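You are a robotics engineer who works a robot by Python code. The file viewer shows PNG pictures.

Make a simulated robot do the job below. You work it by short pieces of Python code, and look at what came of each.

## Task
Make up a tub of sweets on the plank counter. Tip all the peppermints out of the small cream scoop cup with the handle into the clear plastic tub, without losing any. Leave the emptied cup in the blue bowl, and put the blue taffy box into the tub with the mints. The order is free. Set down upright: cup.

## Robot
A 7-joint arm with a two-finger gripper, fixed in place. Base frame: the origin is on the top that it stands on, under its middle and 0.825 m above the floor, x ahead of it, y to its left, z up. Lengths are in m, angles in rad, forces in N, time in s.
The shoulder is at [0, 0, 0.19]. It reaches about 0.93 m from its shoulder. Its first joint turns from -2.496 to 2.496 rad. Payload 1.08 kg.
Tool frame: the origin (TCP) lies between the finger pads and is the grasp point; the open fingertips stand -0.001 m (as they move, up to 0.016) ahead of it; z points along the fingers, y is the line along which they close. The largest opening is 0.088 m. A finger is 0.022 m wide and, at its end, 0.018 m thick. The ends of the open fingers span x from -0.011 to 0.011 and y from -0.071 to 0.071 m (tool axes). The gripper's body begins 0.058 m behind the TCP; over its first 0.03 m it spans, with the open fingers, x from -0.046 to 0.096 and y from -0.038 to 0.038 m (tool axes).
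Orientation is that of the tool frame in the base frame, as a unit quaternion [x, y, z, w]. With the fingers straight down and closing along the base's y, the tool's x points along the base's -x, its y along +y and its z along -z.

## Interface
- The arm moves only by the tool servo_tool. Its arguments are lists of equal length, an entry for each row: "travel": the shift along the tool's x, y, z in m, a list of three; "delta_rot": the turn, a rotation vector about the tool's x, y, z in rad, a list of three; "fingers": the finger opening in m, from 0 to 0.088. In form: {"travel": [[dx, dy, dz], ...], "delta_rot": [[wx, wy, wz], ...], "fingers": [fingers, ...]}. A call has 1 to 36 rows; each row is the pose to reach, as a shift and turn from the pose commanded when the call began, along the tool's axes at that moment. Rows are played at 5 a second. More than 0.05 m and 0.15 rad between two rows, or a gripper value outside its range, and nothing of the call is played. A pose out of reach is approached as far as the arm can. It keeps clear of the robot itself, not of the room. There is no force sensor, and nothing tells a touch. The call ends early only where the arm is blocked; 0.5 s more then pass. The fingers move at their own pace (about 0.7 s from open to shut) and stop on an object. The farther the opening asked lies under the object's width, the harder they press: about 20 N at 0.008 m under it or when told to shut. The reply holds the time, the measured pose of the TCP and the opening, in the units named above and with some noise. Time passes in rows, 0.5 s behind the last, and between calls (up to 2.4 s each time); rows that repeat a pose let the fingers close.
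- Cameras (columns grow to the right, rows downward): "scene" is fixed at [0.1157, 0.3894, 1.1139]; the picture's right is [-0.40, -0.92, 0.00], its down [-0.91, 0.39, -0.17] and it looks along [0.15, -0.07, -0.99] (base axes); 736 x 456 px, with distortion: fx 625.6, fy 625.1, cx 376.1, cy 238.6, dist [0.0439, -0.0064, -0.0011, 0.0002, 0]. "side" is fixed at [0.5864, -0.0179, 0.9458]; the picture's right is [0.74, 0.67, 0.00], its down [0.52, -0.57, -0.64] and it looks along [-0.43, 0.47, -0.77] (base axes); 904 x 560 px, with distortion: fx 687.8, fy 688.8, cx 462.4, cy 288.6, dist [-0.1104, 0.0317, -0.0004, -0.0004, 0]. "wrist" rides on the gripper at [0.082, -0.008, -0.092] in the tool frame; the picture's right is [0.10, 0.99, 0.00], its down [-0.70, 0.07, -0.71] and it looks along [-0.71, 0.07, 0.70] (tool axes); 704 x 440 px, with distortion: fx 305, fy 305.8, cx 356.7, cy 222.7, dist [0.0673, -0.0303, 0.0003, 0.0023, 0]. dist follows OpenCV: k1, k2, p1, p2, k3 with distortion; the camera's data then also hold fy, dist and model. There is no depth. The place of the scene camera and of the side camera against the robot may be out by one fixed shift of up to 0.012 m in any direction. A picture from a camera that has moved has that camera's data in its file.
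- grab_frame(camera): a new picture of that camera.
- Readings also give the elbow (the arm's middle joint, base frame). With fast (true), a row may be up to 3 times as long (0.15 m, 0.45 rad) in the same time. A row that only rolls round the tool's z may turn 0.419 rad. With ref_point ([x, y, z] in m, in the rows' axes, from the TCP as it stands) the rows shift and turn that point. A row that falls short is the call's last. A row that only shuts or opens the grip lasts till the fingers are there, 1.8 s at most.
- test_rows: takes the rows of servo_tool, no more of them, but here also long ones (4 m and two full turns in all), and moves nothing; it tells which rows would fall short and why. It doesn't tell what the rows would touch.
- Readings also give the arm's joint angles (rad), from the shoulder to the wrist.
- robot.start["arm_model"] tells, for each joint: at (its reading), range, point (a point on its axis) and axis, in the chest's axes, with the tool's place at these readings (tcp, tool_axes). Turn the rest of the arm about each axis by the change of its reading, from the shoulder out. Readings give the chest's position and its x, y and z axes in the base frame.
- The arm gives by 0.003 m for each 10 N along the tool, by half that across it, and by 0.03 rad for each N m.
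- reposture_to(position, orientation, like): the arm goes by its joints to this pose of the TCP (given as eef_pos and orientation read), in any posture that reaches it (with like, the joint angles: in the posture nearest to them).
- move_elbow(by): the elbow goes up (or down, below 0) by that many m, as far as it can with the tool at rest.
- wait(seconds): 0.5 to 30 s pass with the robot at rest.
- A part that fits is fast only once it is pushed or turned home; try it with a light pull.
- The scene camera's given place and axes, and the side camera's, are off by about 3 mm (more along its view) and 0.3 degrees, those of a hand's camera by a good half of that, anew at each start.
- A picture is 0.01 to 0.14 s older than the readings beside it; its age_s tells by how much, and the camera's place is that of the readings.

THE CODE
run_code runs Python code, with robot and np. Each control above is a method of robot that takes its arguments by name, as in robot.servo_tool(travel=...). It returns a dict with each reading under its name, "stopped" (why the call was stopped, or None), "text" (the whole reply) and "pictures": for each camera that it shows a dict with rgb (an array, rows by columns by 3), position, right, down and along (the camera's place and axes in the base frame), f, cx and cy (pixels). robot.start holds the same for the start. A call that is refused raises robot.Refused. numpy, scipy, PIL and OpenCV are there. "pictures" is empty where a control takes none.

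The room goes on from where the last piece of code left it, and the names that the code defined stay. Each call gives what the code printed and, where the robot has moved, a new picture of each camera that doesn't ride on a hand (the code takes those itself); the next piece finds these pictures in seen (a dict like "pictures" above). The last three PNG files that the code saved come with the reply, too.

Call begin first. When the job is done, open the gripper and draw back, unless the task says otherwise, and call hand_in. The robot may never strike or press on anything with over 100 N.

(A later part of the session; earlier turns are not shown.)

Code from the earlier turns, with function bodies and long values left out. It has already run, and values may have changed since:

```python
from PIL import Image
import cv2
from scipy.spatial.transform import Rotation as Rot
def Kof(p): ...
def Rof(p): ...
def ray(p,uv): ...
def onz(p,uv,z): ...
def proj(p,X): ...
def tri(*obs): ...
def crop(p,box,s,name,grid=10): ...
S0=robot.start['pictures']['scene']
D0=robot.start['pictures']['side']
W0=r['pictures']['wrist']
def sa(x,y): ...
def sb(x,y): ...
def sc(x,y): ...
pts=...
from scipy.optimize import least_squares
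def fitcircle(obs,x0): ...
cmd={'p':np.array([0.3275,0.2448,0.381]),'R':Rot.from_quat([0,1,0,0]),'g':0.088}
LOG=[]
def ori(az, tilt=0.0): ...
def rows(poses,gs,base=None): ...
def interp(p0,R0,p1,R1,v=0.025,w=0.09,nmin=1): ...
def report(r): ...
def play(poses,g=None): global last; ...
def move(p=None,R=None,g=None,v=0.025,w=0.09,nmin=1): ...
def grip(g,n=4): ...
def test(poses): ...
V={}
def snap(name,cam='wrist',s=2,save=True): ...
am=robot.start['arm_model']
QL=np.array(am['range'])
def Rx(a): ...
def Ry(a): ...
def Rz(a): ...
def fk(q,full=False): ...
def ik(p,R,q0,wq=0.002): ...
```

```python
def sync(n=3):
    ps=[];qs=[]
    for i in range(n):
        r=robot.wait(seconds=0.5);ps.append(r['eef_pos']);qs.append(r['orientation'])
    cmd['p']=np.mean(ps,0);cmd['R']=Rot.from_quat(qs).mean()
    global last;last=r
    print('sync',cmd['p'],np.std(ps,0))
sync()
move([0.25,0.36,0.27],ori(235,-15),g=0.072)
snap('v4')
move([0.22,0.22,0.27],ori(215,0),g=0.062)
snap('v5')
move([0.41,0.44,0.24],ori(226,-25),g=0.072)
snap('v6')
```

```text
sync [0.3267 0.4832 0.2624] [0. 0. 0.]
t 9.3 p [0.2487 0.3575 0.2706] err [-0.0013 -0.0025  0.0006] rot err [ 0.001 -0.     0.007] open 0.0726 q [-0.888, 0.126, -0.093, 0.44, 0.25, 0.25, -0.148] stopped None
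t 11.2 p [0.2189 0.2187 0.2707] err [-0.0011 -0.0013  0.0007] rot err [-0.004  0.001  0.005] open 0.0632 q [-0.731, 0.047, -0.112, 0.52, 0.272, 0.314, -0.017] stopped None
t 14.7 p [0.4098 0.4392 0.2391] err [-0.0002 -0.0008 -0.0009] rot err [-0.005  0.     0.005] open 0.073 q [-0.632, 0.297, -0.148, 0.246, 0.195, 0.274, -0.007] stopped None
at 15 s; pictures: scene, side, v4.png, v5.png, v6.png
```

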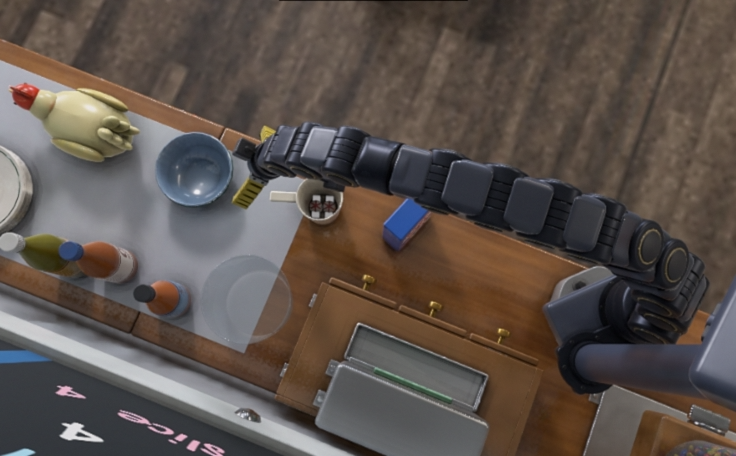

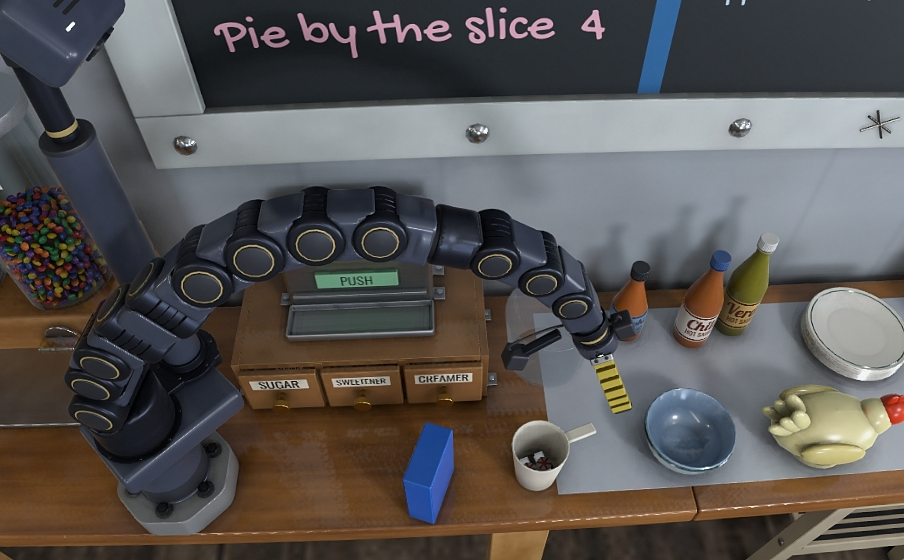

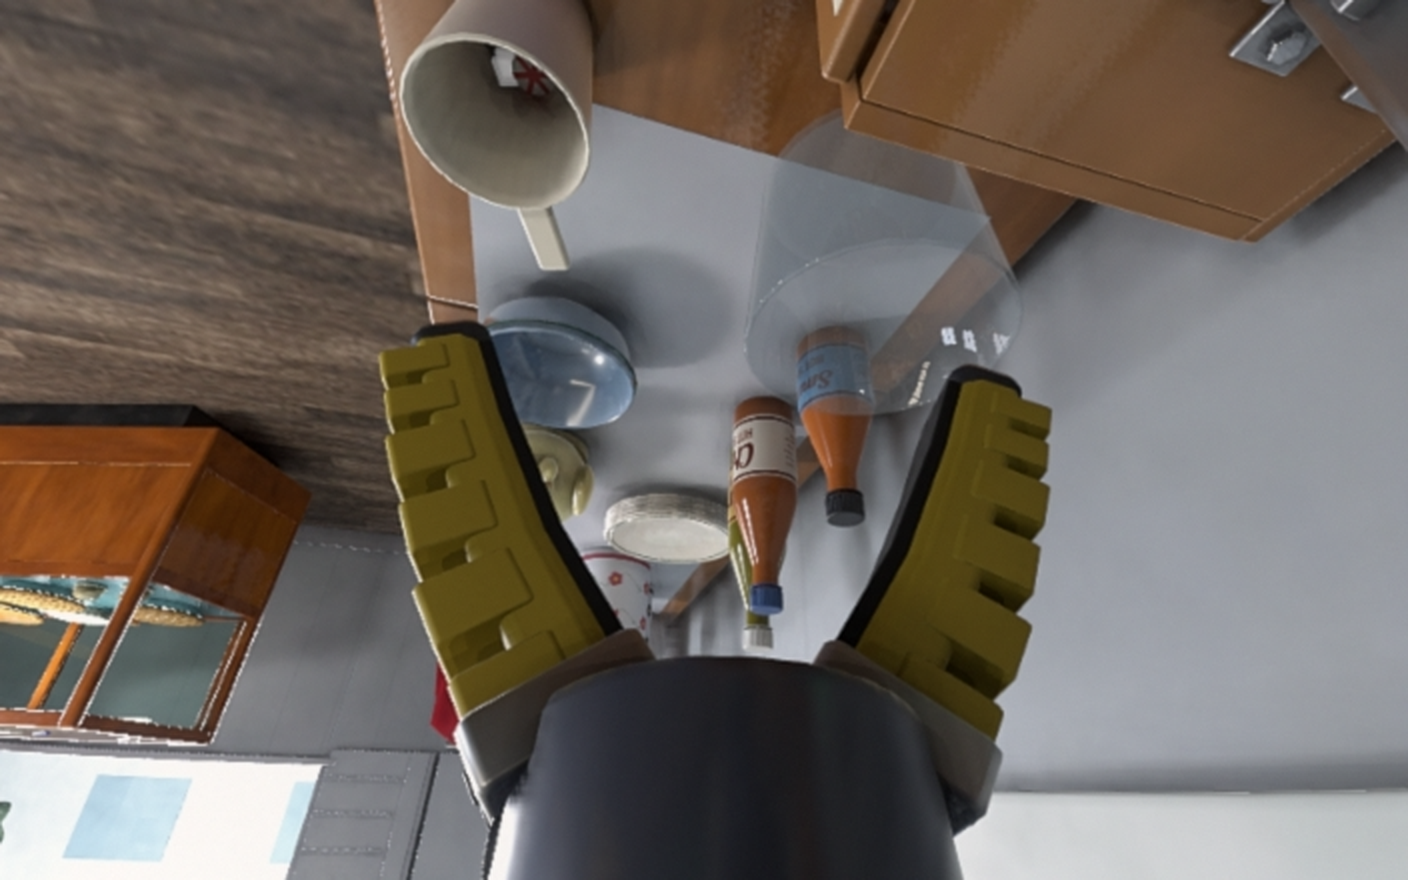

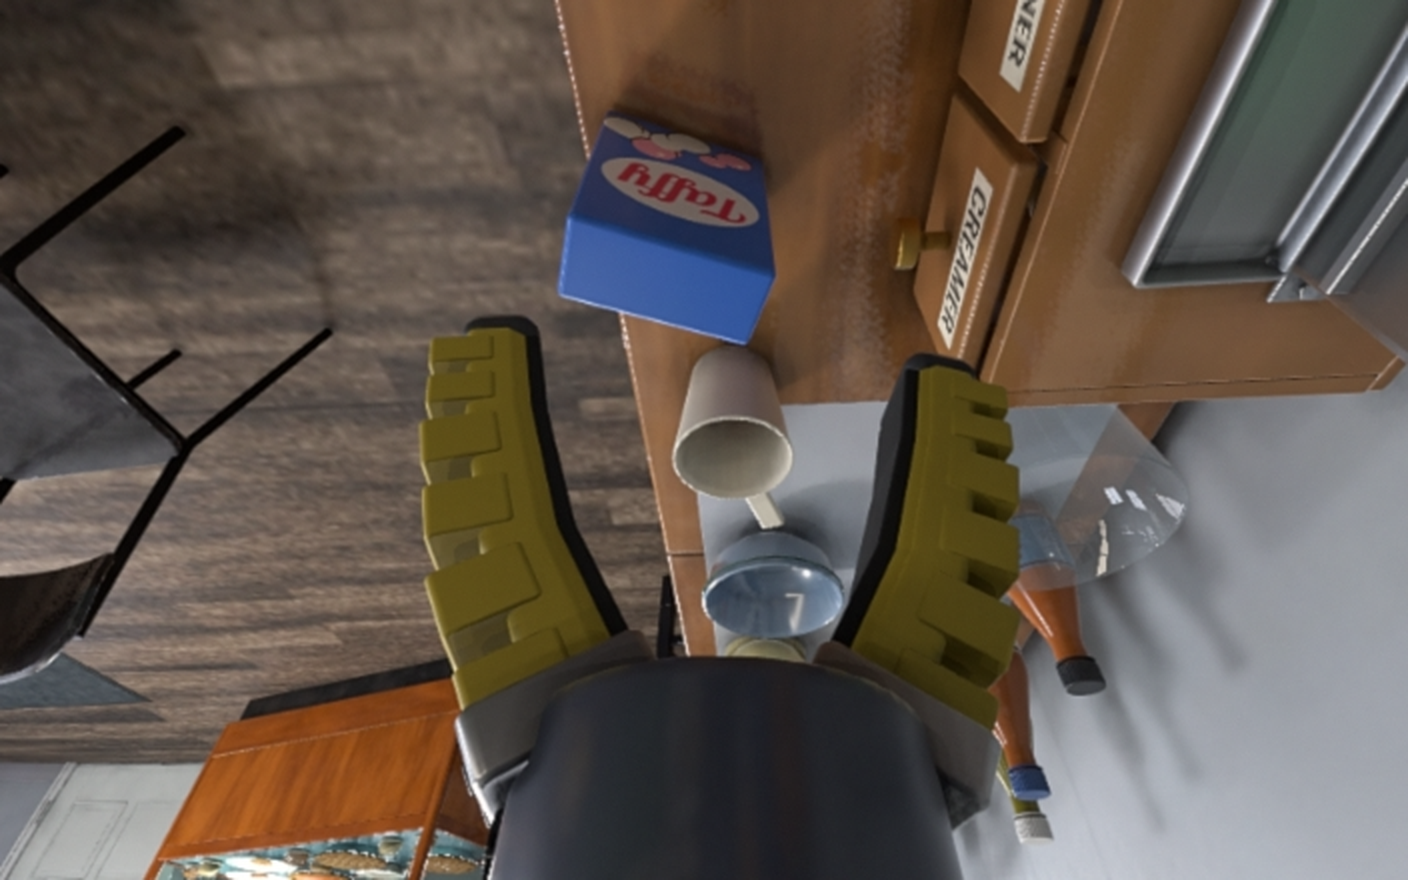

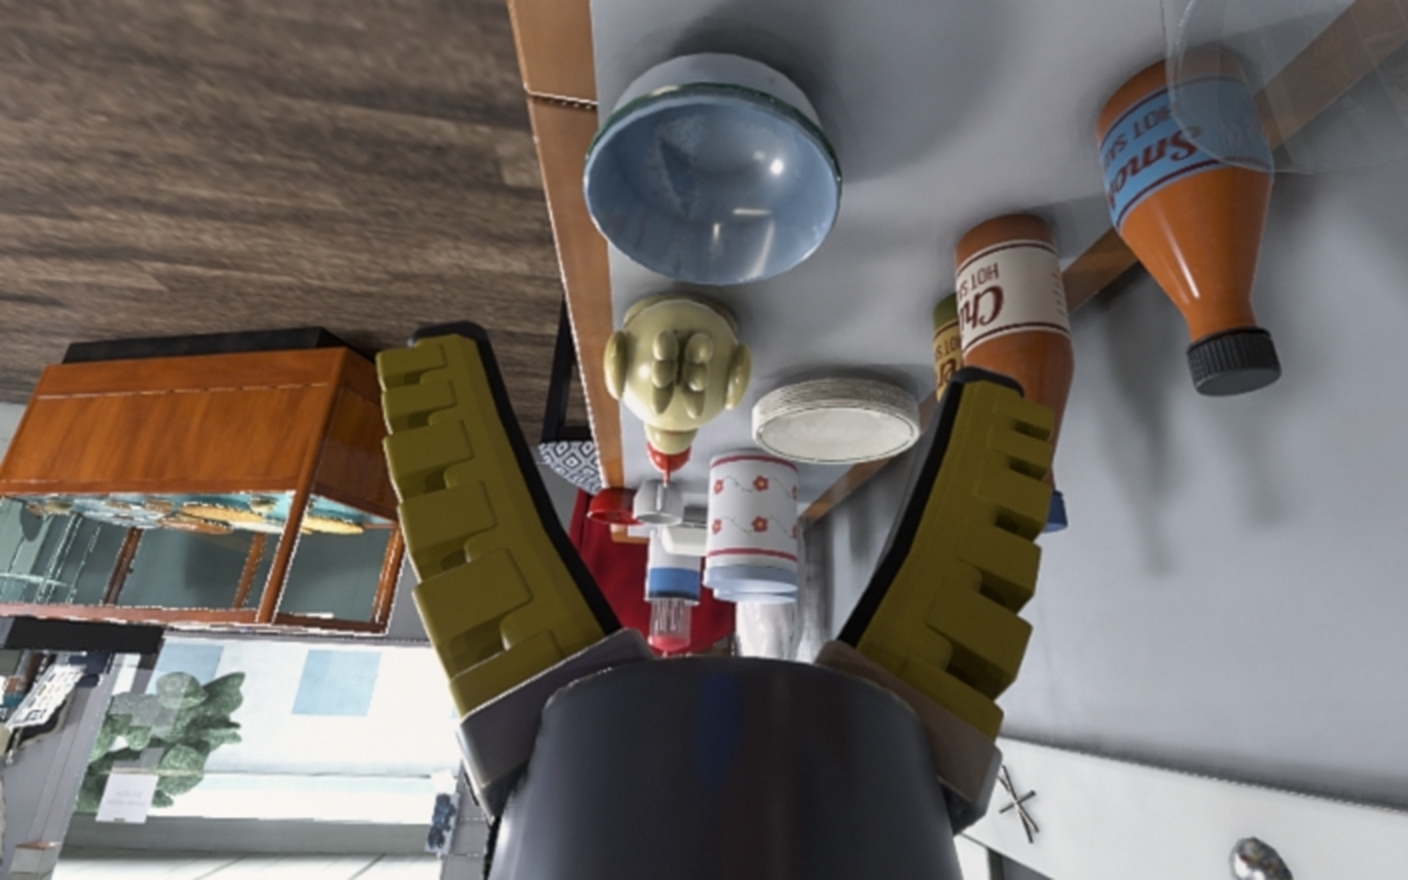

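```python
V['W0']=W0;V['S0']=S0;V['D0']=D0
def W(n,*q): return (n,[sc(*a) for a in q])
PT={'matc':[('S0',sa(417,972)),('D0',sb(612,213)),('v1',sc(1386,42)),('v4',sc(990,218))],
'hA':[('S0',sa(523,326)),('D0',sb(864,683)),('W0',sc(997,223)),('v1',sc(869,364)),('v2',sc(838,254)),('v3',sc(523,209)),('v4',sc(542,270))],
'hB':[('S0',sa(521,360)),('D0',sb(847,652)),('W0',sc(1014,206)),('v1',sc(892,351)),('v2',sc(861,225)),('v3',sc(550,194)),('v4',sc(569,268))],
'b1':[('S0',sa(1119,304)),('D0',sb(203,908)),('v5',sc(558,295))],
'b2':[('S0',sa(1187,363)),('D0',sb(94,881)),('v5',sc(567,217))],
'b3':[('S0',sa(1043,518)),('D0',sb(183,650)),('v5',sc(775,275))],
'b4':[('S0',sa(975,459)),('D0',sb(291,679)),('v5',sc(747,346))],
'b2lo':[('D0',sb(119,1024)),('v5',sc(608,112))],
'b3lo':[('S0',sa(1035,563)),('v5',sc(761,153))],
'seam':[('S0',sa(340,70)),('D0',sb(1268,1003)),('W0',sc(927,361)),('v1',sc(767,461)),('v3',sc(487,369)),('v4',sc(428,297)),('v6',sc(527,94))],
'cap':[('S0',(144.5,293)),('D0',sb(1041,28)),('v3',sc(1057,447)),('v4',sc(845,518)),('v6',sc(1237,378)),('v5',sc(1084,686))],
'cab':[('S0',sa(730,688)),('v4',sc(845,127))],
}
CI={'cup':[('S0',[sa(*q) for q in [(720,258),(812,350),(720,441),(625,350),(655,285),(785,285)]]),('D0',[sb(*q) for q in [(636,642),(529,740),(650,845),(759,745),(563,668),(720,675)]]),
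 W('v1',(723,255),(800,324),(887,238),(815,171)),W('v2',(576,120),(685,236),(787,125),(685,6)),W('v4',(401,90),(470,32),(591,150),(530,209)),W('v5',(673,457),(735,498),(792,455),(735,417))],
'bowl':[('S0',[sa(*q) for q in [(220,90),(64,235),(210,383),(370,235),(110,133),(325,130)]]),('D0',[sb(*q) for q in [(1215,513),(1062,655),(1270,838),(1424,700),(1340,560),(1120,775)]]),
 W('v6',(585,185),(720,284),(841,190),(710,94)),W('W0',(979,360),(1035,401),(1165,308),(1100,262)),W('v5',(703,600),(775,638),(844,601),(775,563))],
'tub':[('S0',[sa(*q) for q in [(435,580),(242,760),(425,935),(608,760),(300,630),(555,630)]]),('D0',[sb(*q) for q in [(670,67),(502,210),(710,366),(878,230),(580,90),(830,325)]]),
 W('v4',(745,340),(830,256),(1022,305),(915,403),(850,414)),W('v3',(768,110),(808,222),(900,270),(1110,189),(1222,20)),W('v1',(1137,280),(1180,186),(1290,90))]}
def adj(n,x):
    p=dict(V[n]);R=Rof(p).T
    if n=='S0' or n=='D0':
        k=6 if n=='S0' else 12
        p['position']=p['position']+x[k:k+3]+x[18:21];R=Rot.from_rotvec(x[k+3:k+6]).as_matrix()@R
    else:
        p['position']=p['position']+R@x[0:3];R=R@Rot.from_rotvec(x[3:6]).as_matrix()
    p['right'],p['down'],p['along']=R.T
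    return p
x0=np.r_[np.zeros(21),np.concatenate([tri(*[(V[n],uv) for n,uv in o])[0] for o in PT.values()]),[.379,.377,.08,.039,.52,.558,.055,.066,.264,.548,.12,.071]]
sig=np.r_[[.002]*3,[.003]*3,[.003]*3,[.005]*3,[.003]*3,[.005]*3,[.007]*3]
def res(x):
    C={n:adj(n,x) for n in V};out=list(x[:21]/sig);k=21
    for o in PT.values():
        for n,uv in o: out+=list((proj(C[n],x[k:k+3])[0]-uv)/1.0)
        k+=3
    for o in CI.values():
        c=x[k:k+4];k+=4
        for n,uvs in o:
            for uv in uvs:
                P=onz(C[n],uv,c[2]);d=P[:2]-c[:2];Q=np.r_[c[:2]+d/np.linalg.norm(d)*c[3],c[2]]
                out.append(np.sign(np.linalg.norm(d)-c[3])*np.linalg.norm(proj(C[n],Q)[0]-uv))
    return np.array(out)
s=least_squares(res,x0,loss='soft_l1',x_scale=0.01);X=s.x
print('rms',np.sqrt(np.mean(s.fun**2)),np.abs(s.fun).max());print(X[:21].reshape(-1,3))
k=21;G={}
for n in PT: G[n]=X[k:k+3];print(n,G[n]);k+=3
for n in CI: G[n]=X[k:k+4];print(n,G[n]);k+=4
CAL=X[:21].copy()
def cal(p,kind='wrist'):
    n={'wrist':'_w','scene':'S0','side':'D0'}[kind];old=V.get(n);V[n]=p;o=adj(n,CAL)
    if old is None: del V[n]
    else: V[n]=old
    return o
# finger shape in tool frame
def toolcam(p):
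    q=dict(p);q['position']=np.array([0.082,-0.008,-0.092]);
    R0=Rot.from_quat([0,1,0,0]).as_matrix()
    for k in ['right','down','along']: q[k]=R0.T@W0[k]
    q['position']=R0.T@(W0['position']-np.array([0.3268,0.2451,0.3811]));return cal(q)
TC=toolcam(W0)
def onx(uv,x=0.011):
    o,d=ray(TC,sc(*uv));return o+d*(x-o[0])/d[0]
for nm,L in [('.088',[(612,628),(500,488),(390,350),(848,638),(945,520),(1043,405)]),('.072',[(622,630),(552,515),(515,425),(488,330),(838,640),(892,540),(925,455),(950,372)]),('.062',[(627,630),(569,505),(548,410),(538,325),(832,642),(885,535),(903,440),(905,365)]),('.04',[(637,635),(598,525),(610,410),(622,330),(818,642),(860,540),(848,425),(830,345)])]:
    print(nm,[onx(u)[1:].round(4).tolist() for u in L])
```

```text
rms 0.6612958734955302 3.294789008591825
[[-0.002  -0.0012 -0.0017]
 [-0.0026 -0.001  -0.0017]
 [-0.0012 -0.0006  0.0022]
 [-0.      0.0067 -0.0028]
 [ 0.0003 -0.0005 -0.0007]
 [-0.0004 -0.0023  0.001 ]
 [-0.0066 -0.0124  0.0106]]
matc [0.1826 0.5949 0.0014]
hA [0.4127 0.4383 0.0805]
hB [0.4001 0.4451 0.0786]
b1 [0.3113 0.2065 0.1241]
b2 [0.2784 0.1907 0.1232]
b3 [0.2416 0.2714 0.1225]
b4 [0.2761 0.2875 0.1234]
b2lo [ 0.2783  0.1915 -0.002 ]
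b3lo [ 0.241   0.2706 -0.0107]
seam [ 0.5851  0.4749 -0.0021]
cap [0.3188 0.671  0.16  ]
cab [0.2293 0.416  0.1122]
cup [0.3695 0.3661 0.0837 0.0398]
bowl [0.5108 0.5478 0.0576 0.0668]
tub [0.2538 0.5372 0.1213 0.0711]
.088 [[-0.0172, -0.0544], [-0.0363, -0.0329], [-0.0625, -0.0028], [0.0133, -0.054], [0.0319, -0.0332], [0.059, -0.0033]]
.072 [[-0.0159, -0.0546], [-0.0279, -0.0373], [-0.0371, -0.0194], [-0.0478, 0.0058], [0.0119, -0.0543], [0.0226, -0.0378], [0.0322, -0.0192], [0.0432, 0.0048]]
.062 [[-0.0153, -0.0546], [-0.0258, -0.0352], [-0.0326, -0.0152], [-0.039, 0.0089], [0.0111, -0.0547], [0.0217, -0.0369], [0.0291, -0.0159], [0.0343, 0.006]]
.04 [[-0.014, -0.0552], [-0.0211, -0.0386], [-0.0223, -0.014], [-0.0228, 0.0098], [0.0092, -0.0548], [0.0177, -0.0382], [0.0198, -0.0131], [0.0197, 0.0108]]
at 15 s; pictures: none, as the robot has not moved
```

```python
S=cal(S0,'scene');D=cal(D0,'side')
u=np.array([0.7427,0.6696,0]);vv=np.array([-0.6696,0.7427,0])
def uv(P): return np.array([P@u,P@vv,P[2]])
for n,o in {'disp front left':[(S,(487,424)),(D,(275,243))],'tray left':[(S,(488,375)),(D,(286,338))],'cab front left':[(S,(541,370)),(D,(231,366))],'chili':[(S,(71,251)),(D,(721,256))],'verde':[(S,(9,242)),(D,(769,239))],'stud':[(S,(248,414)),(D,(477,133))]}.items():
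    P,e=tri(*o);print(n,P,uv(P),e)
Pd,_=tri((S,(487,424)),(D,(275,243)))
print('disp front right',uv(onz(S,(340,363),Pd[2])),'back right',uv(onz(S,(315,421),Pd[2])))
for n in ['cab','cap','seam','matc','cup','bowl','tub','b1','b2','b3','b4']: print(n,uv(G[n][:3]))
print('back edge',uv(onz(D,(600,291),0)),uv(onz(D,(850,283),0)))
def drawcirc(im,p,c,r,s=2,col=(0,255,0),off=(0,0)):
    a=np.linspace(0,2*np.pi,60);P=np.c_[c[0]+r*np.cos(a),c[1]+r*np.sin(a),np.full(60,c[2])]
    q=(proj(p,P)-off+.5)*s-.5;cv2.polylines(im,[np.round(q*8).astype(np.int32)],True,col,1,cv2.LINE_AA,3)
ims=[]
for n,box in [('v1',(330,40,490,200)),('v5',(290,150,450,310))]:
    p=cal(V[n]);im=crop(p,box,5,'t.png',0)
    drawcirc(im,p,G['cup'],G['cup'][3],5,off=box[:2]);drawcirc(im,p,np.r_[G['cup'][:2],0],0.029,5,(255,0,0),off=box[:2]);ims.append(im)
Image.fromarray(np.hstack(ims)).save('a.png')
box=(490,260,750,510);im=crop(D,box,4,'t.png',0)
for n,rb in [('cup',.029),('tub',.058),('bowl',.033)]:
    drawcirc(im,D,G[n],G[n][3],4,off=box[:2]);drawcirc(im,D,np.r_[G[n][:2],0.002],rb,4,(255,0,0),off=box[:2])
Image.fromarray(im).save('b.png')
import os;os.remove('t.png')
```

```text
disp front left [-0.0516  0.2808  0.2596] [0.1497 0.2431 0.2596] [0.001, 0.001]
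tray left [-0.0107  0.2326  0.1202] [0.1478 0.1799 0.1202] [0.0007, 0.0007]
cab front left [-0.039   0.1494  0.1084] [0.0711 0.1371 0.1084] [0.002, 0.002]
chili [0.4101 0.735  0.2029] [0.7967 0.2713 0.2029] [0.0017, 0.0017]
verde [0.4525 0.8056 0.2159] [0.8755 0.2954 0.2159] [0.0004, 0.0004]
stud [0.0902 0.5436 0.3713] [0.431  0.3434 0.3713] [0.0008, 0.0008]
disp front right [0.3629 0.2525 0.2596] back right [0.3611 0.335  0.2596]
cab [0.4489 0.1554 0.1122]
cap [0.686  0.2849 0.16  ]
seam [ 0.7526 -0.0391 -0.0021]
matc [0.534  0.3195 0.0014]
cup [0.5196 0.0244 0.0837]
bowl [0.7462 0.0648 0.0576]
tub [0.5482 0.229  0.1213]
b1 [ 0.3694 -0.0551  0.1241]
b2 [ 0.3344 -0.0448  0.1232]
b3 [0.3612 0.0398 0.1225]
b4 [0.3975 0.0287 0.1234]
back edge [0.6588 0.3698 0.    ] [1.1388 0.3899 0.    ]
at 15 s; pictures: a.png, b.png
```

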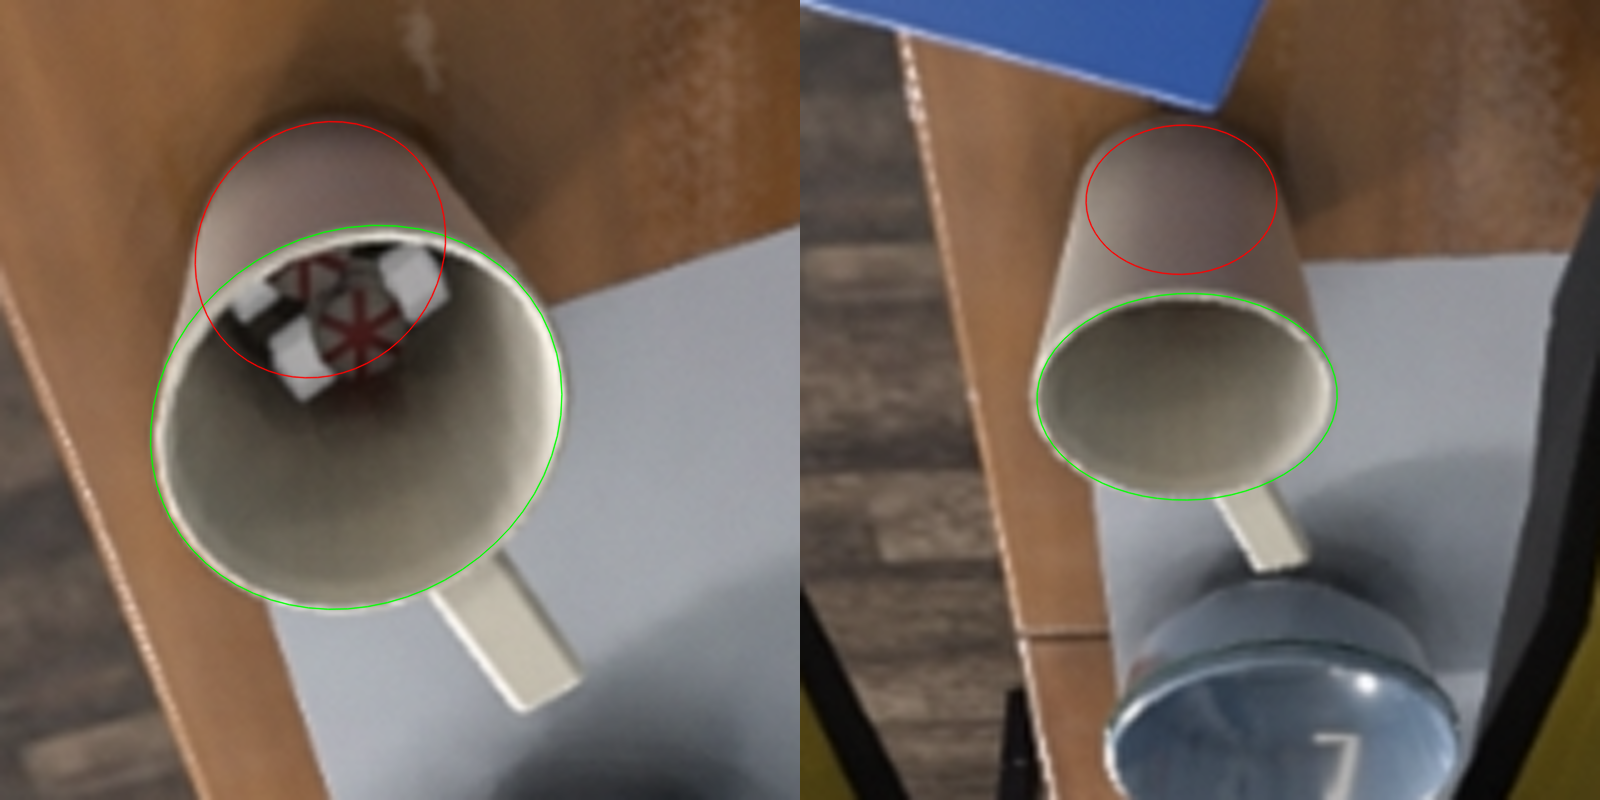

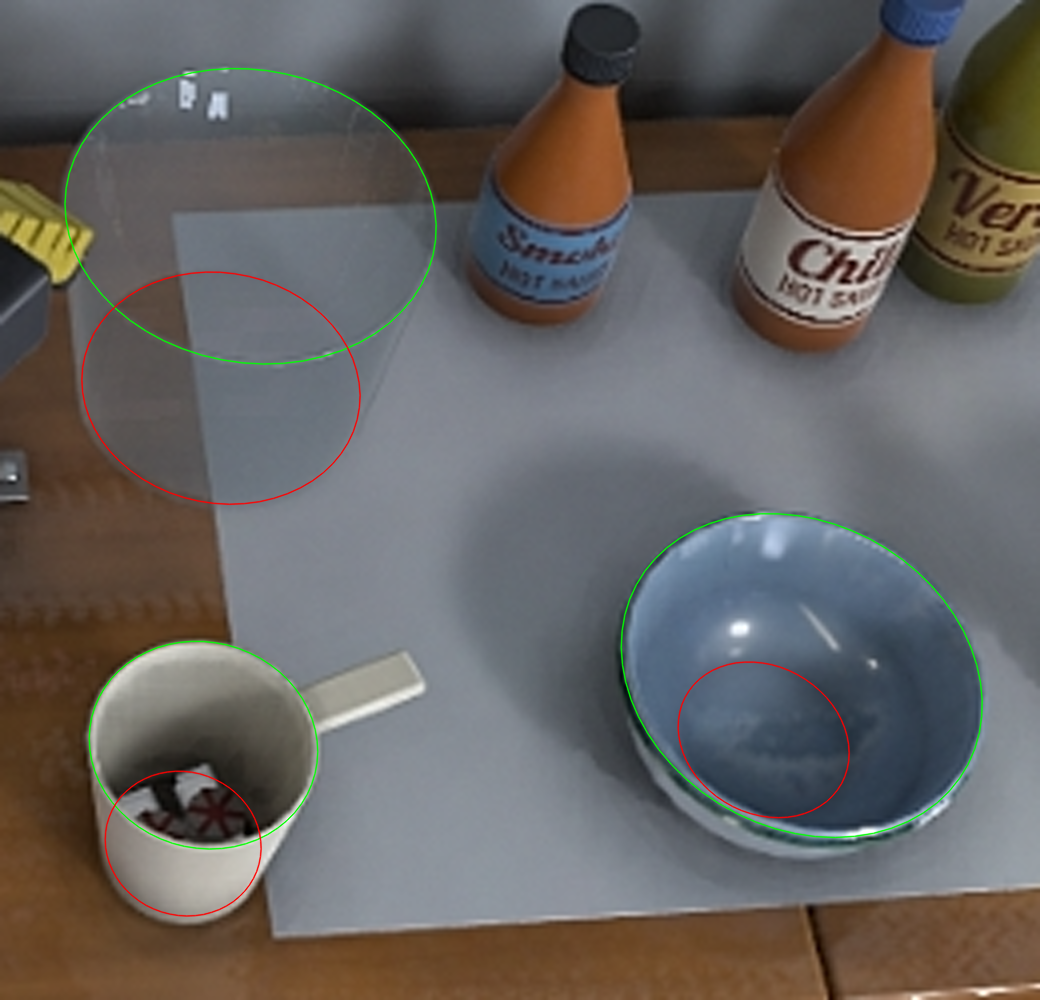

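```python
UV=np.array([u,vv,[0,0,1.]])
def sd_box(P,lo,hi):
    c=(np.array(lo)+hi)/2;h=(np.array(hi)-lo)/2;d=np.abs(P-c)-h
    return np.linalg.norm(np.maximum(d,0),axis=1)+np.minimum(d.max(1),0)
def sd_cyl(P,c,r,h):
    d=np.c_[np.hypot(P[:,0]-c[0],P[:,1]-c[1])-r,P[:,2]-h]
    return np.linalg.norm(np.maximum(d,0),axis=1)+np.minimum(d.max(1),0)
def sd_shell(P,c,r0,r1,h):
    q=np.c_[np.hypot(P[:,0]-c[0],P[:,1]-c[1]),P[:,2]];a=np.array([r0,0]);b=np.array([r1,h])
    t=np.clip((q-a)@(b-a)/((b-a)@(b-a)),0,1);return np.linalg.norm(q-a-t[:,None]*(b-a),axis=1)
boxc=np.mean([G[k] for k in ['b1','b2','b3','b4']],0);bl=(G['b3']+G['b4']-G['b1']-G['b2'])/2;boxaz=np.arctan2(bl[1],bl[0]);print(boxc,np.degrees(boxaz),np.linalg.norm(bl))
OBS={'counter':lambda P:sd_box(P@UV.T,[-1,-.06,-.05],[2,.4,0]),
'cab':lambda P:sd_box(P@UV.T,[.06,.115,0],[.455,.36,.113]),
'disp':lambda P:sd_box(P@UV.T,[.14,.24,0],[.37,.36,.262]),
'tray':lambda P:sd_box(P@UV.T,[.14,.175,0],[.38,.25,.14]),
'wall':lambda P:0.34-P@vv,
'smoke':lambda P:np.minimum(sd_cyl(P,G['cap'],.028,.11),sd_cyl(P,G['cap'],.014,.162)),
'chili':lambda P:sd_cyl(P,[.41,.735],.028,.205),
'hen':lambda P:sd_cyl(P,[.655,.69],.08,.13),
'tub':lambda P:sd_shell(P,G['tub'],.061,.071,.122),
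'bowl':lambda P:sd_shell(P,G['bowl'],.05,.066,.058),
'cup':lambda P:sd_cyl(P,G['cup'],.04,.084),
'box':lambda P:sd_box((P-[boxc[0],boxc[1],0])@Rz(boxaz),[-.045,-.019,0],[.045,.019,.124])}
def toolspheres(g):
    S_=[([0,0,-.085],.032),([0,0,-.115],.035),([0,0,-.145],.036),([.082,-.008,-.092],.024),([.055,-.005,-.11],.015),([-.034,0,-.072],.016)]
    for s_ in (1,-1):
        S_+=[([0,s_*.026,-.06],.014),([0,s_*(.022+g*.22),-.04],.015),([0,s_*(.014+g*.42),-.02],.014),([0,s_*(.008+g*.6),0],.012)]
    return np.array([a for a,b in S_]),np.array([b for a,b in S_])
def clear(q,g=.07,skip=(),held=None,n=3):
    p,R,C=fk(q,True);a,b=toolspheres(g)
    P=np.vstack([C[2:-1],p+a@R.T]);rad=np.r_[[.048]*8,[.042]*3,b]
    if held is not None: P=np.vstack([P,p+held@R.T]);rad=np.r_[rad,np.zeros(len(held))]
    o=[]
    for k,f in OBS.items():
        if k in skip: continue
        d=f(P)-rad;o.append((round(float(d.min()),3),k,int(d.argmin())))
    return sorted(o)[:n]
rng=np.random.default_rng(0)
def iks(p,R,n=12):
    out=[]
    for i in range(n):
        q0=np.array([-np.arctan2(p[1],p[0]),.3,0,.3,rng.uniform(-2.8,2.8),rng.uniform(-.6,.6),rng.uniform(-3,3)])
        q,e,er=ik(p,R,q0)
        if e<.002 and er<.01 and not any(np.abs(q-o)[4:].max()<1.0 for o in out): out.append(q)
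    return out
cupc=G['cup'][:2]
def hv(az): return np.array([np.cos(np.radians(az)),np.sin(np.radians(az)),0])
for A in [75,85,95,105]:
    p=np.r_[cupc,0.06]-0.010*hv(A)
    for q in iks(p,ori(A,70)): print('cup',A,q.round(2),clear(q,.088,['cup']))
for A in [47,60,70,80]:
    p=np.r_[G['bowl'][:2],0.067]-0.010*hv(A)
    for q in iks(p,ori(A,70)): print('bowl',A,q.round(2),clear(q,.078,['cup']))
```

```text
[0.2769 0.239  0.1233] 114.00222631020011 0.0885315816581949
cup 75 [-0.21  0.41 -0.32  0.48 -0.54 -0.46 -3.  ] [(-0.028, 'box', 10), (0.037, 'counter', 16), (0.039, 'cab', 24)]
cup 75 [-0.81  0.42  0.5   0.45  1.71  0.32 -0.08] [(-0.028, 'box', 10), (0.037, 'counter', 16), (0.039, 'cab', 24)]
cup 75 [-0.63  0.42  0.3   0.47 -1.19 -0.36  3.  ] [(-0.029, 'box', 10), (0.037, 'counter', 16), (0.038, 'cab', 24)]
cup 85 [-1.    0.43  0.63  0.36  1.25  0.34  0.31] [(0.002, 'box', 10), (0.037, 'counter', 16), (0.043, 'cab', 24)]
cup 85 [-0.2   0.43 -0.19  0.44 -0.96 -0.42 -3.  ] [(0.002, 'box', 10), (0.037, 'counter', 16), (0.043, 'cab', 24)]
cup 95 [-0.76  0.45  0.41  0.35  1.28  0.38  0.37] [(0.031, 'box', 10), (0.037, 'counter', 16), (0.051, 'cab', 24)]
cup 95 [ 0.12  0.45 -0.41  0.35 -1.08 -0.4  -2.76] [(0.031, 'box', 10), (0.037, 'counter', 16), (0.051, 'cab', 24)]
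cup 105 [-0.5   0.48  0.17  0.32 -1.83 -0.42 -2.68] [(0.037, 'counter', 16), (0.05, 'box', 23), (0.06, 'cab', 24)]
cup 105 [-0.45  0.47  0.12  0.32  1.36  0.42  0.46] [(0.037, 'counter', 16), (0.05, 'box', 23), (0.06, 'cab', 24)]
bowl 47 [-1.    0.57  0.12  0.15 -0.2  -0.13 -2.95] [(0.002, 'bowl', 20), (0.044, 'counter', 16), (0.056, 'box', 7)]
bowl 47 [-0.31  0.63 -0.34  0.06  0.79 -0.09  2.23] [(0.002, 'bowl', 24), (0.034, 'box', 7), (0.044, 'counter', 16)]
bowl 47 [-0.57  0.57 -0.17  0.14 -2.86  0.12 -0.28] [(0.002, 'bowl', 24), (0.044, 'counter', 16), (0.053, 'box', 7)]
bowl 47 [-1.07  0.57  0.17  0.14  2.86  0.12  0.28] [(0.002, 'bowl', 20), (0.044, 'counter', 16), (0.054, 'box', 7)]
bowl 60 [-0.62  0.58 -0.07  0.13 -0.72 -0.13 -2.58] [(0.002, 'bowl', 24), (0.044, 'counter', 16), (0.059, 'box', 7)]
bowl 60 [-0.87  0.58  0.1   0.13  2.26  0.16  0.73] [(0.002, 'bowl', 20), (0.044, 'counter', 16), (0.057, 'box', 7)]
bowl 70 [-0.7   0.61  0.03  0.07  1.79  0.19  1.1 ] [(0.002, 'bowl', 20), (0.044, 'counter', 16), (0.057, 'box', 7)]
bowl 70 [-0.64  0.61 -0.01  0.07 -1.35 -0.18 -2.05] [(0.002, 'bowl', 24), (0.044, 'counter', 16), (0.057, 'box', 7)]
at 15 s; pictures: none, as the robot has not moved
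```

```python
A0=98;EPS=20
def cup_pts(haz):
    P=[]
    for z in np.linspace(0,.084,5):
        r_=.0315+z/.084*.0085
        for a in np.arange(0,360,20): P.append(hv(a)*r_+[0,0,z])
    for r_ in (.055,.07,.085): P.append(hv(haz)*r_+[0,0,.077])
    return np.array(P)
Rg=ori(A0,90-EPS);pg=np.r_[cupc,0.06]-0.010*hv(A0)
held=Rg.inv().apply(cup_pts(64)+np.r_[cupc,0]-pg)
def pourpose(th,side,phi,A,back,zlip):
    d0=hv(A0+side*(180-phi));lip=Rg.inv().apply(np.r_[cupc,.084]+.039*d0-pg)
    Y=Rot.from_rotvec([0,0,np.radians(A-A0)]);d=Y.apply(d0)
    R=Rot.from_rotvec(np.cross([0,0,1],d)*np.radians(th))*Y*Rg
    L=np.r_[G['tub'][:2],zlip]-back*d
    return L-R.apply(lip),R
for side,A in [(1,105),(1,120),(1,135),(-1,100),(-1,85),(-1,70)]:
    q=np.array([-0.76,0.45,0.41,0.35,1.28,0.38,0.37]);print('side',side,'A',A)
    for th,zl in [(0,.225),(30,.21),(60,.18),(90,.165),(110,.16),(130,.16),(150,.165)]:
        p,R=pourpose(th,side,112,A,.015,zl);q,e,er=ik(p,R,q)
        print('  ',th,p.round(3),'zaz',round(np.degrees(np.arctan2(*R.apply([0,0,1])[1::-1]))),q.round(2),round(e+er*.2,3),clear(q,.07,['cup'],held))
```

```text
side 1 A 105
   0 [0.31  0.521 0.201] zaz 105 [-0.99  0.37  0.28  0.31  1.32  0.33  0.82] 0.0 [(0.019, 'tub', 28), (0.074, 'smoke', 117), (0.101, 'cab', 36)]
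   30 [0.316 0.52  0.211] zaz 92 [-1.11  0.31  0.34  0.35  1.32  0.19  0.3 ] 0.0 [(0.02, 'tub', 33), (0.084, 'smoke', 117), (0.103, 'cab', 24)]
   60 [0.309 0.521 0.205] zaz 75 [-1.46  0.25  0.63  0.36  1.96  0.07 -1.12] 0.0 [(0.031, 'tub', 33), (0.077, 'smoke', 117), (0.09, 'disp', 14)]
   90 [0.291 0.523 0.208] zaz 62 [-1.4   0.26  0.54  0.45  2.86  0.24 -2.36] 0.0 [(0.034, 'tub', 24), (0.059, 'disp', 14), (0.073, 'wall', 117)]
   110 [0.275 0.525 0.208] zaz 56 [-1.45  0.28  0.55  0.48  2.86  0.35 -2.67] 0.0 [(0.037, 'disp', 10), (0.037, 'tub', 24), (0.048, 'cab', 14)]
   130 [0.259 0.527 0.208] zaz 54 [-1.5   0.31  0.54  0.49  2.81  0.46 -2.9 ] 0.0 [(0.012, 'cab', 14), (0.015, 'disp', 10), (0.023, 'tub', 14)]
   150 [0.243 0.529 0.207] zaz 54 [-1.46  0.36  0.41  0.5   2.86  0.56 -3.  ] 0.007 [(-0.018, 'cab', 14), (0.001, 'tray', 10), (0.005, 'tub', 14)]
side 1 A 120
   0 [0.312 0.536 0.201] zaz 120 [-0.91  0.44  0.18  0.19  1.2   0.44  1.09] 0.0 [(0.019, 'tub', 28), (0.063, 'smoke', 117), (0.082, 'wall', 117)]
   30 [0.319 0.537 0.211] zaz 107 [-1.02  0.37  0.24  0.26  1.11  0.32  0.58] 0.0 [(0.02, 'tub', 33), (0.076, 'smoke', 117), (0.08, 'wall', 117)]
   60 [0.312 0.536 0.205] zaz 90 [-1.3   0.31  0.46  0.32  1.14  0.18 -0.18] 0.0 [(0.031, 'tub', 33), (0.07, 'wall', 117), (0.074, 'smoke', 117)]
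   90 [0.294 0.533 0.208] zaz 77 [-1.45  0.26  0.63  0.38  2.06  0.14 -1.81] 0.0 [(0.034, 'tub', 24), (0.054, 'wall', 117), (0.064, 'disp', 14)]
   110 [0.278 0.531 0.208] zaz 71 [-1.41  0.28  0.63  0.44  2.35  0.25 -2.46] 0.0 [(0.037, 'tub', 24), (0.043, 'wall', 117), (0.048, 'cab', 14)]
   130 [0.261 0.529 0.208] zaz 69 [-1.41  0.31  0.63  0.47  2.32  0.36 -2.8 ] 0.0 [(0.012, 'cab', 14), (0.023, 'tub', 14), (0.033, 'wall', 117)]
   150 [0.245 0.527 0.207] zaz 69 [-1.3   0.36  0.44  0.5   2.41  0.5  -3.  ] 0.0 [(-0.017, 'cab', 14), (0.007, 'tub', 14), (0.012, 'tray', 10)]
side 1 A 135
   0 [0.311 0.551 0.201] zaz 135 [-0.74  0.6   0.05 -0.06  1.24  0.56  1.53] 0.008 [(0.019, 'tub', 39), (0.057, 'wall', 117), (0.065, 'smoke', 117)]
   30 [0.316 0.554 0.211] zaz 122 [-0.19  0.56 -0.36 -0.03  0.97  0.43  1.2 ] 0.0 [(0.02, 'tub', 33), (0.054, 'wall', 117), (0.055, 'smoke', 28)]
   60 [0.31  0.551 0.205] zaz 105 [ 0.17  0.54 -0.63  0.02  0.91  0.27  0.8 ] 0.0 [(0.031, 'tub', 33), (0.049, 'wall', 117), (0.053, 'smoke', 29)]
   90 [0.293 0.544 0.208] zaz 92 [-0.15  0.3  -0.63  0.3   2.59  0.3  -0.78] 0.0 [(0.034, 'tub', 24), (0.04, 'wall', 117), (0.063, 'smoke', 30)]
   110 [0.279 0.538 0.208] zaz 86 [-0.51  0.3  -0.47  0.43  2.86  0.39 -1.44] 0.0 [(0.033, 'wall', 117), (0.037, 'tub', 24), (0.048, 'cab', 14)]
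   130 [0.263 0.531 0.208] zaz 84 [-0.73  0.33 -0.27  0.48  2.86  0.48 -2.04] 0.0 [(0.012, 'cab', 14), (0.023, 'tub', 14), (0.027, 'wall', 117)]
   150 [0.248 0.525 0.207] zaz 84 [-0.77  0.36 -0.22  0.49  2.86  0.57 -2.45] 0.0 [(-0.017, 'cab', 14), (0.007, 'tub', 14), (0.022, 'wall', 117)]
side -1 A 100
   0 [0.21  0.499 0.201] zaz 100 [-1.1   0.28  0.42  0.47  1.65  0.22  0.18] 0.0 [(0.019, 'tub', 39), (0.029, 'cab', 36), (0.057, 'disp', 22)]
   30 [0.204 0.495 0.211] zaz 113 [-0.98  0.28  0.21  0.43  1.33  0.27  1.24] 0.0 [(0.02, 'tub', 26), (0.038, 'cab', 42), (0.061, 'disp', 36)]
   60 [0.21  0.499 0.205] zaz 130 [-0.88  0.34  0.11  0.33  1.11  0.39  2.05] 0.0 [(0.031, 'tub', 26), (0.032, 'cab', 26), (0.056, 'disp', 36)]
   90 [0.226 0.509 0.208] zaz 143 [-0.82  0.43  0.07  0.2   1.1   0.53  2.72] 0.0 [(0.022, 'tub', 117), (0.058, 'cab', 20), (0.06, 'wall', 117)]
   110 [0.239 0.517 0.208] zaz 149 [-0.82  0.48  0.09  0.15  1.21  0.58  3.  ] 0.027 [(0.015, 'tub', 117), (0.051, 'cab', 20), (0.058, 'wall', 117)]
   130 [0.254 0.526 0.208] zaz 151 [-0.73  0.47  0.05  0.22  1.38  0.57  3.  ] 0.09 [(0.014, 'tub', 117), (0.04, 'cab', 20), (0.051, 'wall', 117)]
   150 [0.267 0.535 0.207] zaz 151 [-0.68  0.47  0.01  0.28  1.58  0.57  3.  ] 0.15 [(0.001, 'tub', 14), (0.04, 'cab', 20), (0.042, 'wall', 117)]
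side -1 A 85
   0 [0.201 0.511 0.201] zaz 85 [-1.14  0.26  0.32  0.53  2.42  0.27 -0.26] 0.0 [(0.019, 'tub', 39), (0.031, 'cab', 37), (0.046, 'disp', 12)]
   30 [0.195 0.51  0.211] zaz 98 [-1.08  0.25  0.24  0.48  1.9   0.2   0.83] 0.0 [(0.02, 'tub', 26), (0.038, 'cab', 42), (0.042, 'wall', 32)]
   60 [0.202 0.512 0.205] zaz 115 [-0.92  0.3   0.1   0.41  1.45  0.29  1.87] 0.0 [(0.031, 'tub', 26), (0.033, 'cab', 26), (0.037, 'wall', 32)]
   90 [0.219 0.517 0.208] zaz 128 [-0.82  0.37  0.06  0.31  1.3   0.42  2.55] 0.0 [(0.022, 'tub', 117), (0.041, 'wall', 31), (0.055, 'cab', 20)]
   110 [0.235 0.522 0.208] zaz 134 [-0.78  0.43  0.05  0.24  1.32  0.5   2.94] 0.0 [(0.017, 'tub', 117), (0.048, 'wall', 31), (0.057, 'cab', 20)]
   130 [0.251 0.527 0.208] zaz 136 [-0.7   0.45  0.01  0.26  1.52  0.52  3.  ] 0.045 [(0.017, 'tub', 117), (0.049, 'wall', 117), (0.052, 'cab', 20)]
   150 [0.266 0.531 0.207] zaz 136 [-0.67  0.46 -0.    0.31  1.73  0.55  3.  ] 0.099 [(0.007, 'tub', 14), (0.042, 'wall', 117), (0.049, 'cab', 12)]
side -1 A 70
   0 [0.196 0.526 0.201] zaz 70 [-1.38  0.25  0.47  0.53  2.86  0.31 -0.64] 0.0 [(0.01, 'disp', 13), (0.019, 'tub', 39), (0.025, 'wall', 24)]
   30 [0.19  0.526 0.211] zaz 83 [-1.41  0.21  0.58  0.48  2.74  0.13 -0.26] 0.0 [(0.02, 'tub', 26), (0.023, 'wall', 33), (0.029, 'disp', 12)]
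   60 [0.197 0.526 0.205] zaz 100 [-1.15  0.27  0.29  0.45  1.73  0.18  1.54] 0.0 [(0.016, 'wall', 32), (0.031, 'tub', 27), (0.037, 'cab', 25)]
   90 [0.215 0.527 0.208] zaz 113 [-0.99  0.32  0.2   0.39  1.44  0.32  2.35] 0.0 [(0.022, 'tub', 117), (0.023, 'wall', 31), (0.054, 'cab', 20)]
   110 [0.231 0.527 0.208] zaz 119 [-0.93  0.37  0.18  0.34  1.43  0.4   2.71] 0.0 [(0.017, 'tub', 117), (0.034, 'wall', 30), (0.057, 'cab', 20)]
   130 [0.248 0.528 0.208] zaz 121 [-0.71  0.42  0.01  0.31  1.66  0.48  3.  ] 0.001 [(0.02, 'tub', 117), (0.048, 'wall', 117), (0.064, 'cab', 20)]
   150 [0.264 0.528 0.207] zaz 121 [-0.7   0.44  0.01  0.34  1.85  0.53  3.  ] 0.048 [(0.011, 'tub', 14), (0.044, 'wall', 117), (0.05, 'cab', 13)]
at 15 s; pictures: none, as the robot has not moved
```

```python
def pourpose2(th,side,phi,zaz,back,zlip):
    p,R=pourpose(th,side,phi,A0,back,zlip)
    a=np.degrees(np.arctan2(*R.apply([0,0,1])[1::-1]))
    return pourpose(th,side,phi,A0+zaz-a,back,zlip)
for side,phi,zaz in [(1,125,95),(1,135,95),(1,130,105),(-1,125,90),(-1,125,100)]:
    q=np.array([-0.76,0.45,0.41,0.35,1.28,0.38,0.37]);print('side',side,phi,zaz)
    for th,zl in [(0,.225),(30,.21),(60,.18),(75,.17),(90,.16),(110,.155),(130,.155),(145,.16)]:
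        p,R=pourpose2(th,side,phi,zaz,.012,zl);q,e,er=ik(p,R,q)
        print('  ',th,p.round(3),'el',round(np.degrees(np.arcsin(-R.apply([0,0,1])[2]))),q.round(2),round(e+er*.2,3),clear(q,.07,['cup'],held))
```

```text
side 1 125 95
   0 [0.299 0.502 0.201] el 20 [-1.04  0.31  0.37  0.39  1.5   0.25  0.51] 0.0 [(0.019, 'tub', 27), (0.082, 'cab', 16), (0.092, 'smoke', 117)]
   30 [0.312 0.512 0.212] el 34 [-0.99  0.3   0.22  0.35  1.21  0.2   0.55] 0.0 [(0.022, 'tub', 34), (0.08, 'smoke', 117), (0.097, 'cab', 24)]
   60 [0.31  0.536 0.207] el 40 [-1.02  0.32  0.17  0.31  1.03  0.2   0.2 ] 0.0 [(0.029, 'tub', 33), (0.063, 'wall', 117), (0.065, 'smoke', 117)]
   75 [0.301 0.545 0.207] el 38 [-1.09  0.32  0.22  0.31  1.05  0.19 -0.19] 0.0 [(0.037, 'tub', 51), (0.044, 'wall', 117), (0.063, 'smoke', 29)]
   90 [0.289 0.547 0.205] el 33 [-1.22  0.32  0.34  0.32  1.11  0.19 -0.7 ] 0.0 [(0.033, 'wall', 117), (0.034, 'tub', 24), (0.055, 'smoke', 29)]
   110 [0.274 0.543 0.205] el 23 [-1.39  0.3   0.54  0.33  1.18  0.2  -1.37] 0.0 [(0.027, 'wall', 117), (0.038, 'tub', 24), (0.056, 'cab', 14)]
   130 [0.261 0.532 0.205] el 11 [-1.41  0.31  0.63  0.35  1.37  0.26 -2.02] 0.0 [(0.019, 'cab', 14), (0.026, 'wall', 117), (0.032, 'tub', 14)]
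   145 [0.252 0.524 0.205] el 2 [-1.36  0.34  0.63  0.38  1.5   0.34 -2.4 ] 0.0 [(-0.005, 'cab', 14), (0.019, 'tub', 14), (0.027, 'wall', 117)]
side 1 135 95
   0 [0.294 0.494 0.201] el 20 [-1.03  0.31  0.38  0.41  1.5   0.25  0.46] 0.0 [(0.019, 'tub', 38), (0.074, 'cab', 36), (0.097, 'smoke', 117)]
   30 [0.308 0.503 0.212] el 39 [-0.94  0.29  0.17  0.36  1.14  0.19  0.72] 0.0 [(0.021, 'tub', 31), (0.081, 'smoke', 117), (0.093, 'cab', 24)]
   60 [0.31  0.532 0.208] el 48 [-0.93  0.32  0.06  0.29  0.81  0.22  0.57] 0.0 [(0.029, 'tub', 32), (0.059, 'smoke', 117), (0.066, 'wall', 117)]
   75 [0.301 0.545 0.208] el 47 [-0.98  0.33  0.08  0.28  0.82  0.21  0.17] 0.0 [(0.037, 'tub', 50), (0.044, 'wall', 117), (0.064, 'smoke', 28)]
   90 [0.288 0.55  0.206] el 42 [-1.1   0.32  0.19  0.31  0.93  0.18 -0.4 ] 0.0 [(0.032, 'wall', 117), (0.039, 'tub', 24), (0.05, 'smoke', 29)]
   110 [0.272 0.545 0.207] el 30 [-1.34  0.3   0.46  0.33  1.04  0.17 -1.23] 0.0 [(0.027, 'wall', 117), (0.043, 'tub', 24), (0.059, 'smoke', 31)]
   130 [0.26  0.533 0.206] el 17 [-1.43  0.29  0.63  0.35  1.26  0.22 -1.99] 0.0 [(0.026, 'cab', 14), (0.028, 'wall', 117), (0.039, 'tub', 14)]
   145 [0.252 0.523 0.206] el 6 [-1.36  0.32  0.63  0.38  1.46  0.3  -2.44] 0.0 [(0.001, 'cab', 14), (0.024, 'tub', 14), (0.03, 'wall', 117)]
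side 1 130 105
   0 [0.303 0.506 0.201] el 20 [-0.98  0.35  0.29  0.34  1.31  0.32  0.75] 0.0 [(0.019, 'tub', 38), (0.083, 'smoke', 117), (0.086, 'cab', 36)]
   30 [0.315 0.518 0.212] el 37 [-0.94  0.33  0.17  0.29  0.99  0.28  0.76] 0.0 [(0.022, 'tub', 33), (0.073, 'smoke', 117), (0.093, 'wall', 117)]
   60 [0.309 0.544 0.207] el 44 [-0.96  0.36  0.11  0.24  0.82  0.28  0.39] 0.0 [(0.029, 'tub', 32), (0.051, 'wall', 117), (0.069, 'smoke', 28)]
   75 [0.299 0.553 0.208] el 42 [-1.01  0.36  0.13  0.25  0.86  0.27 -0.  ] 0.0 [(0.035, 'wall', 117), (0.037, 'tub', 50), (0.049, 'smoke', 29)]
   90 [0.286 0.555 0.205] el 37 [-1.09  0.35  0.21  0.27  0.96  0.26 -0.51] 0.0 [(0.027, 'wall', 117), (0.036, 'tub', 24), (0.043, 'smoke', 30)]
   110 [0.272 0.547 0.206] el 27 [-1.22  0.34  0.37  0.3   1.09  0.27 -1.2 ] 0.0 [(0.026, 'wall', 117), (0.04, 'tub', 24), (0.057, 'smoke', 31)]
   130 [0.261 0.534 0.205] el 14 [-1.32  0.34  0.52  0.32  1.2   0.32 -1.79] 0.0 [(0.024, 'cab', 14), (0.03, 'wall', 117), (0.036, 'tub', 14)]
   145 [0.254 0.523 0.206] el 4 [-1.37  0.37  0.6   0.32  1.28  0.38 -2.13] 0.0 [(0.002, 'cab', 14), (0.022, 'tub', 14), (0.033, 'wall', 117)]
side -1 125 90
   0 [0.212 0.498 0.201] el 20 [-1.08  0.26  0.36  0.52  2.14  0.25 -0.16] 0.0 [(0.019, 'tub', 33), (0.03, 'cab', 37), (0.055, 'disp', 22)]
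   30 [0.198 0.507 0.212] el 34 [-1.26  0.21  0.44  0.48  2.28  0.08  0.3 ] 0.0 [(0.021, 'tub', 26), (0.039, 'cab', 42), (0.045, 'wall', 24)]
   60 [0.198 0.531 0.207] el 40 [-1.51  0.21  0.56  0.4   2.61 -0.02  0.55] 0.0 [(0.013, 'wall', 33), (0.029, 'tub', 27), (0.039, 'cab', 26)]
   75 [0.206 0.54  0.207] el 38 [-1.61  0.21  0.63  0.36  2.86 -0.03  0.55] 0.001 [(0.007, 'wall', 33), (0.037, 'tub', 45), (0.054, 'cab', 26)]
   90 [0.218 0.544 0.205] el 33 [-1.32  0.26  0.39  0.42  1.86  0.1   2.14] 0.0 [(0.011, 'wall', 32), (0.034, 'tub', 20), (0.056, 'cab', 20)]
   110 [0.233 0.541 0.205] el 23 [-1.29  0.28  0.45  0.43  1.89  0.17  2.3 ] 0.0 [(0.023, 'wall', 29), (0.026, 'tub', 117), (0.061, 'cab', 20)]
   130 [0.247 0.532 0.205] el 11 [-1.24  0.31  0.49  0.43  1.83  0.27  2.51] 0.0 [(0.019, 'tub', 117), (0.04, 'wall', 28), (0.056, 'cab', 14)]
   145 [0.257 0.524 0.205] el 2 [-1.22  0.34  0.51  0.43  1.79  0.35  2.71] 0.0 [(0.024, 'tub', 117), (0.039, 'cab', 14), (0.057, 'wall', 28)]
side -1 125 100
   0 [0.219 0.491 0.201] el 20 [-1.07  0.28  0.41  0.47  1.6   0.23  0.21] 0.0 [(0.019, 'tub', 33), (0.03, 'cab', 36), (0.063, 'disp', 23)]
   30 [0.204 0.498 0.212] el 34 [-1.09  0.24  0.27  0.46  1.56  0.15  1.09] 0.0 [(0.021, 'tub', 26), (0.039, 'cab', 42), (0.06, 'wall', 24)]
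   60 [0.2   0.521 0.207] el 40 [-1.09  0.25  0.15  0.43  1.48  0.15  2.06] 0.0 [(0.025, 'wall', 33), (0.029, 'tub', 27), (0.036, 'cab', 26)]
   75 [0.207 0.532 0.207] el 38 [-1.09  0.27  0.14  0.42  1.52  0.16  2.37] 0.0 [(0.014, 'wall', 32), (0.037, 'tub', 45), (0.048, 'cab', 26)]
   90 [0.217 0.538 0.205] el 33 [-1.09  0.28  0.18  0.41  1.61  0.19  2.51] 0.0 [(0.014, 'wall', 32), (0.034, 'tub', 20), (0.054, 'cab', 20)]
   110 [0.233 0.537 0.205] el 23 [-1.07  0.3   0.24  0.42  1.71  0.24  2.63] 0.0 [(0.024, 'wall', 30), (0.026, 'tub', 117), (0.059, 'cab', 20)]
   130 [0.248 0.531 0.205] el 11 [-1.04  0.34  0.29  0.41  1.74  0.33  2.78] 0.0 [(0.019, 'tub', 117), (0.041, 'wall', 29), (0.066, 'cab', 20)]
   145 [0.259 0.525 0.205] el 2 [-1.03  0.37  0.31  0.4   1.75  0.4   2.93] 0.0 [(0.024, 'tub', 117), (0.055, 'wall', 117), (0.058, 'cab', 14)]
at 15 s; pictures: none, as the robot has not moved
```

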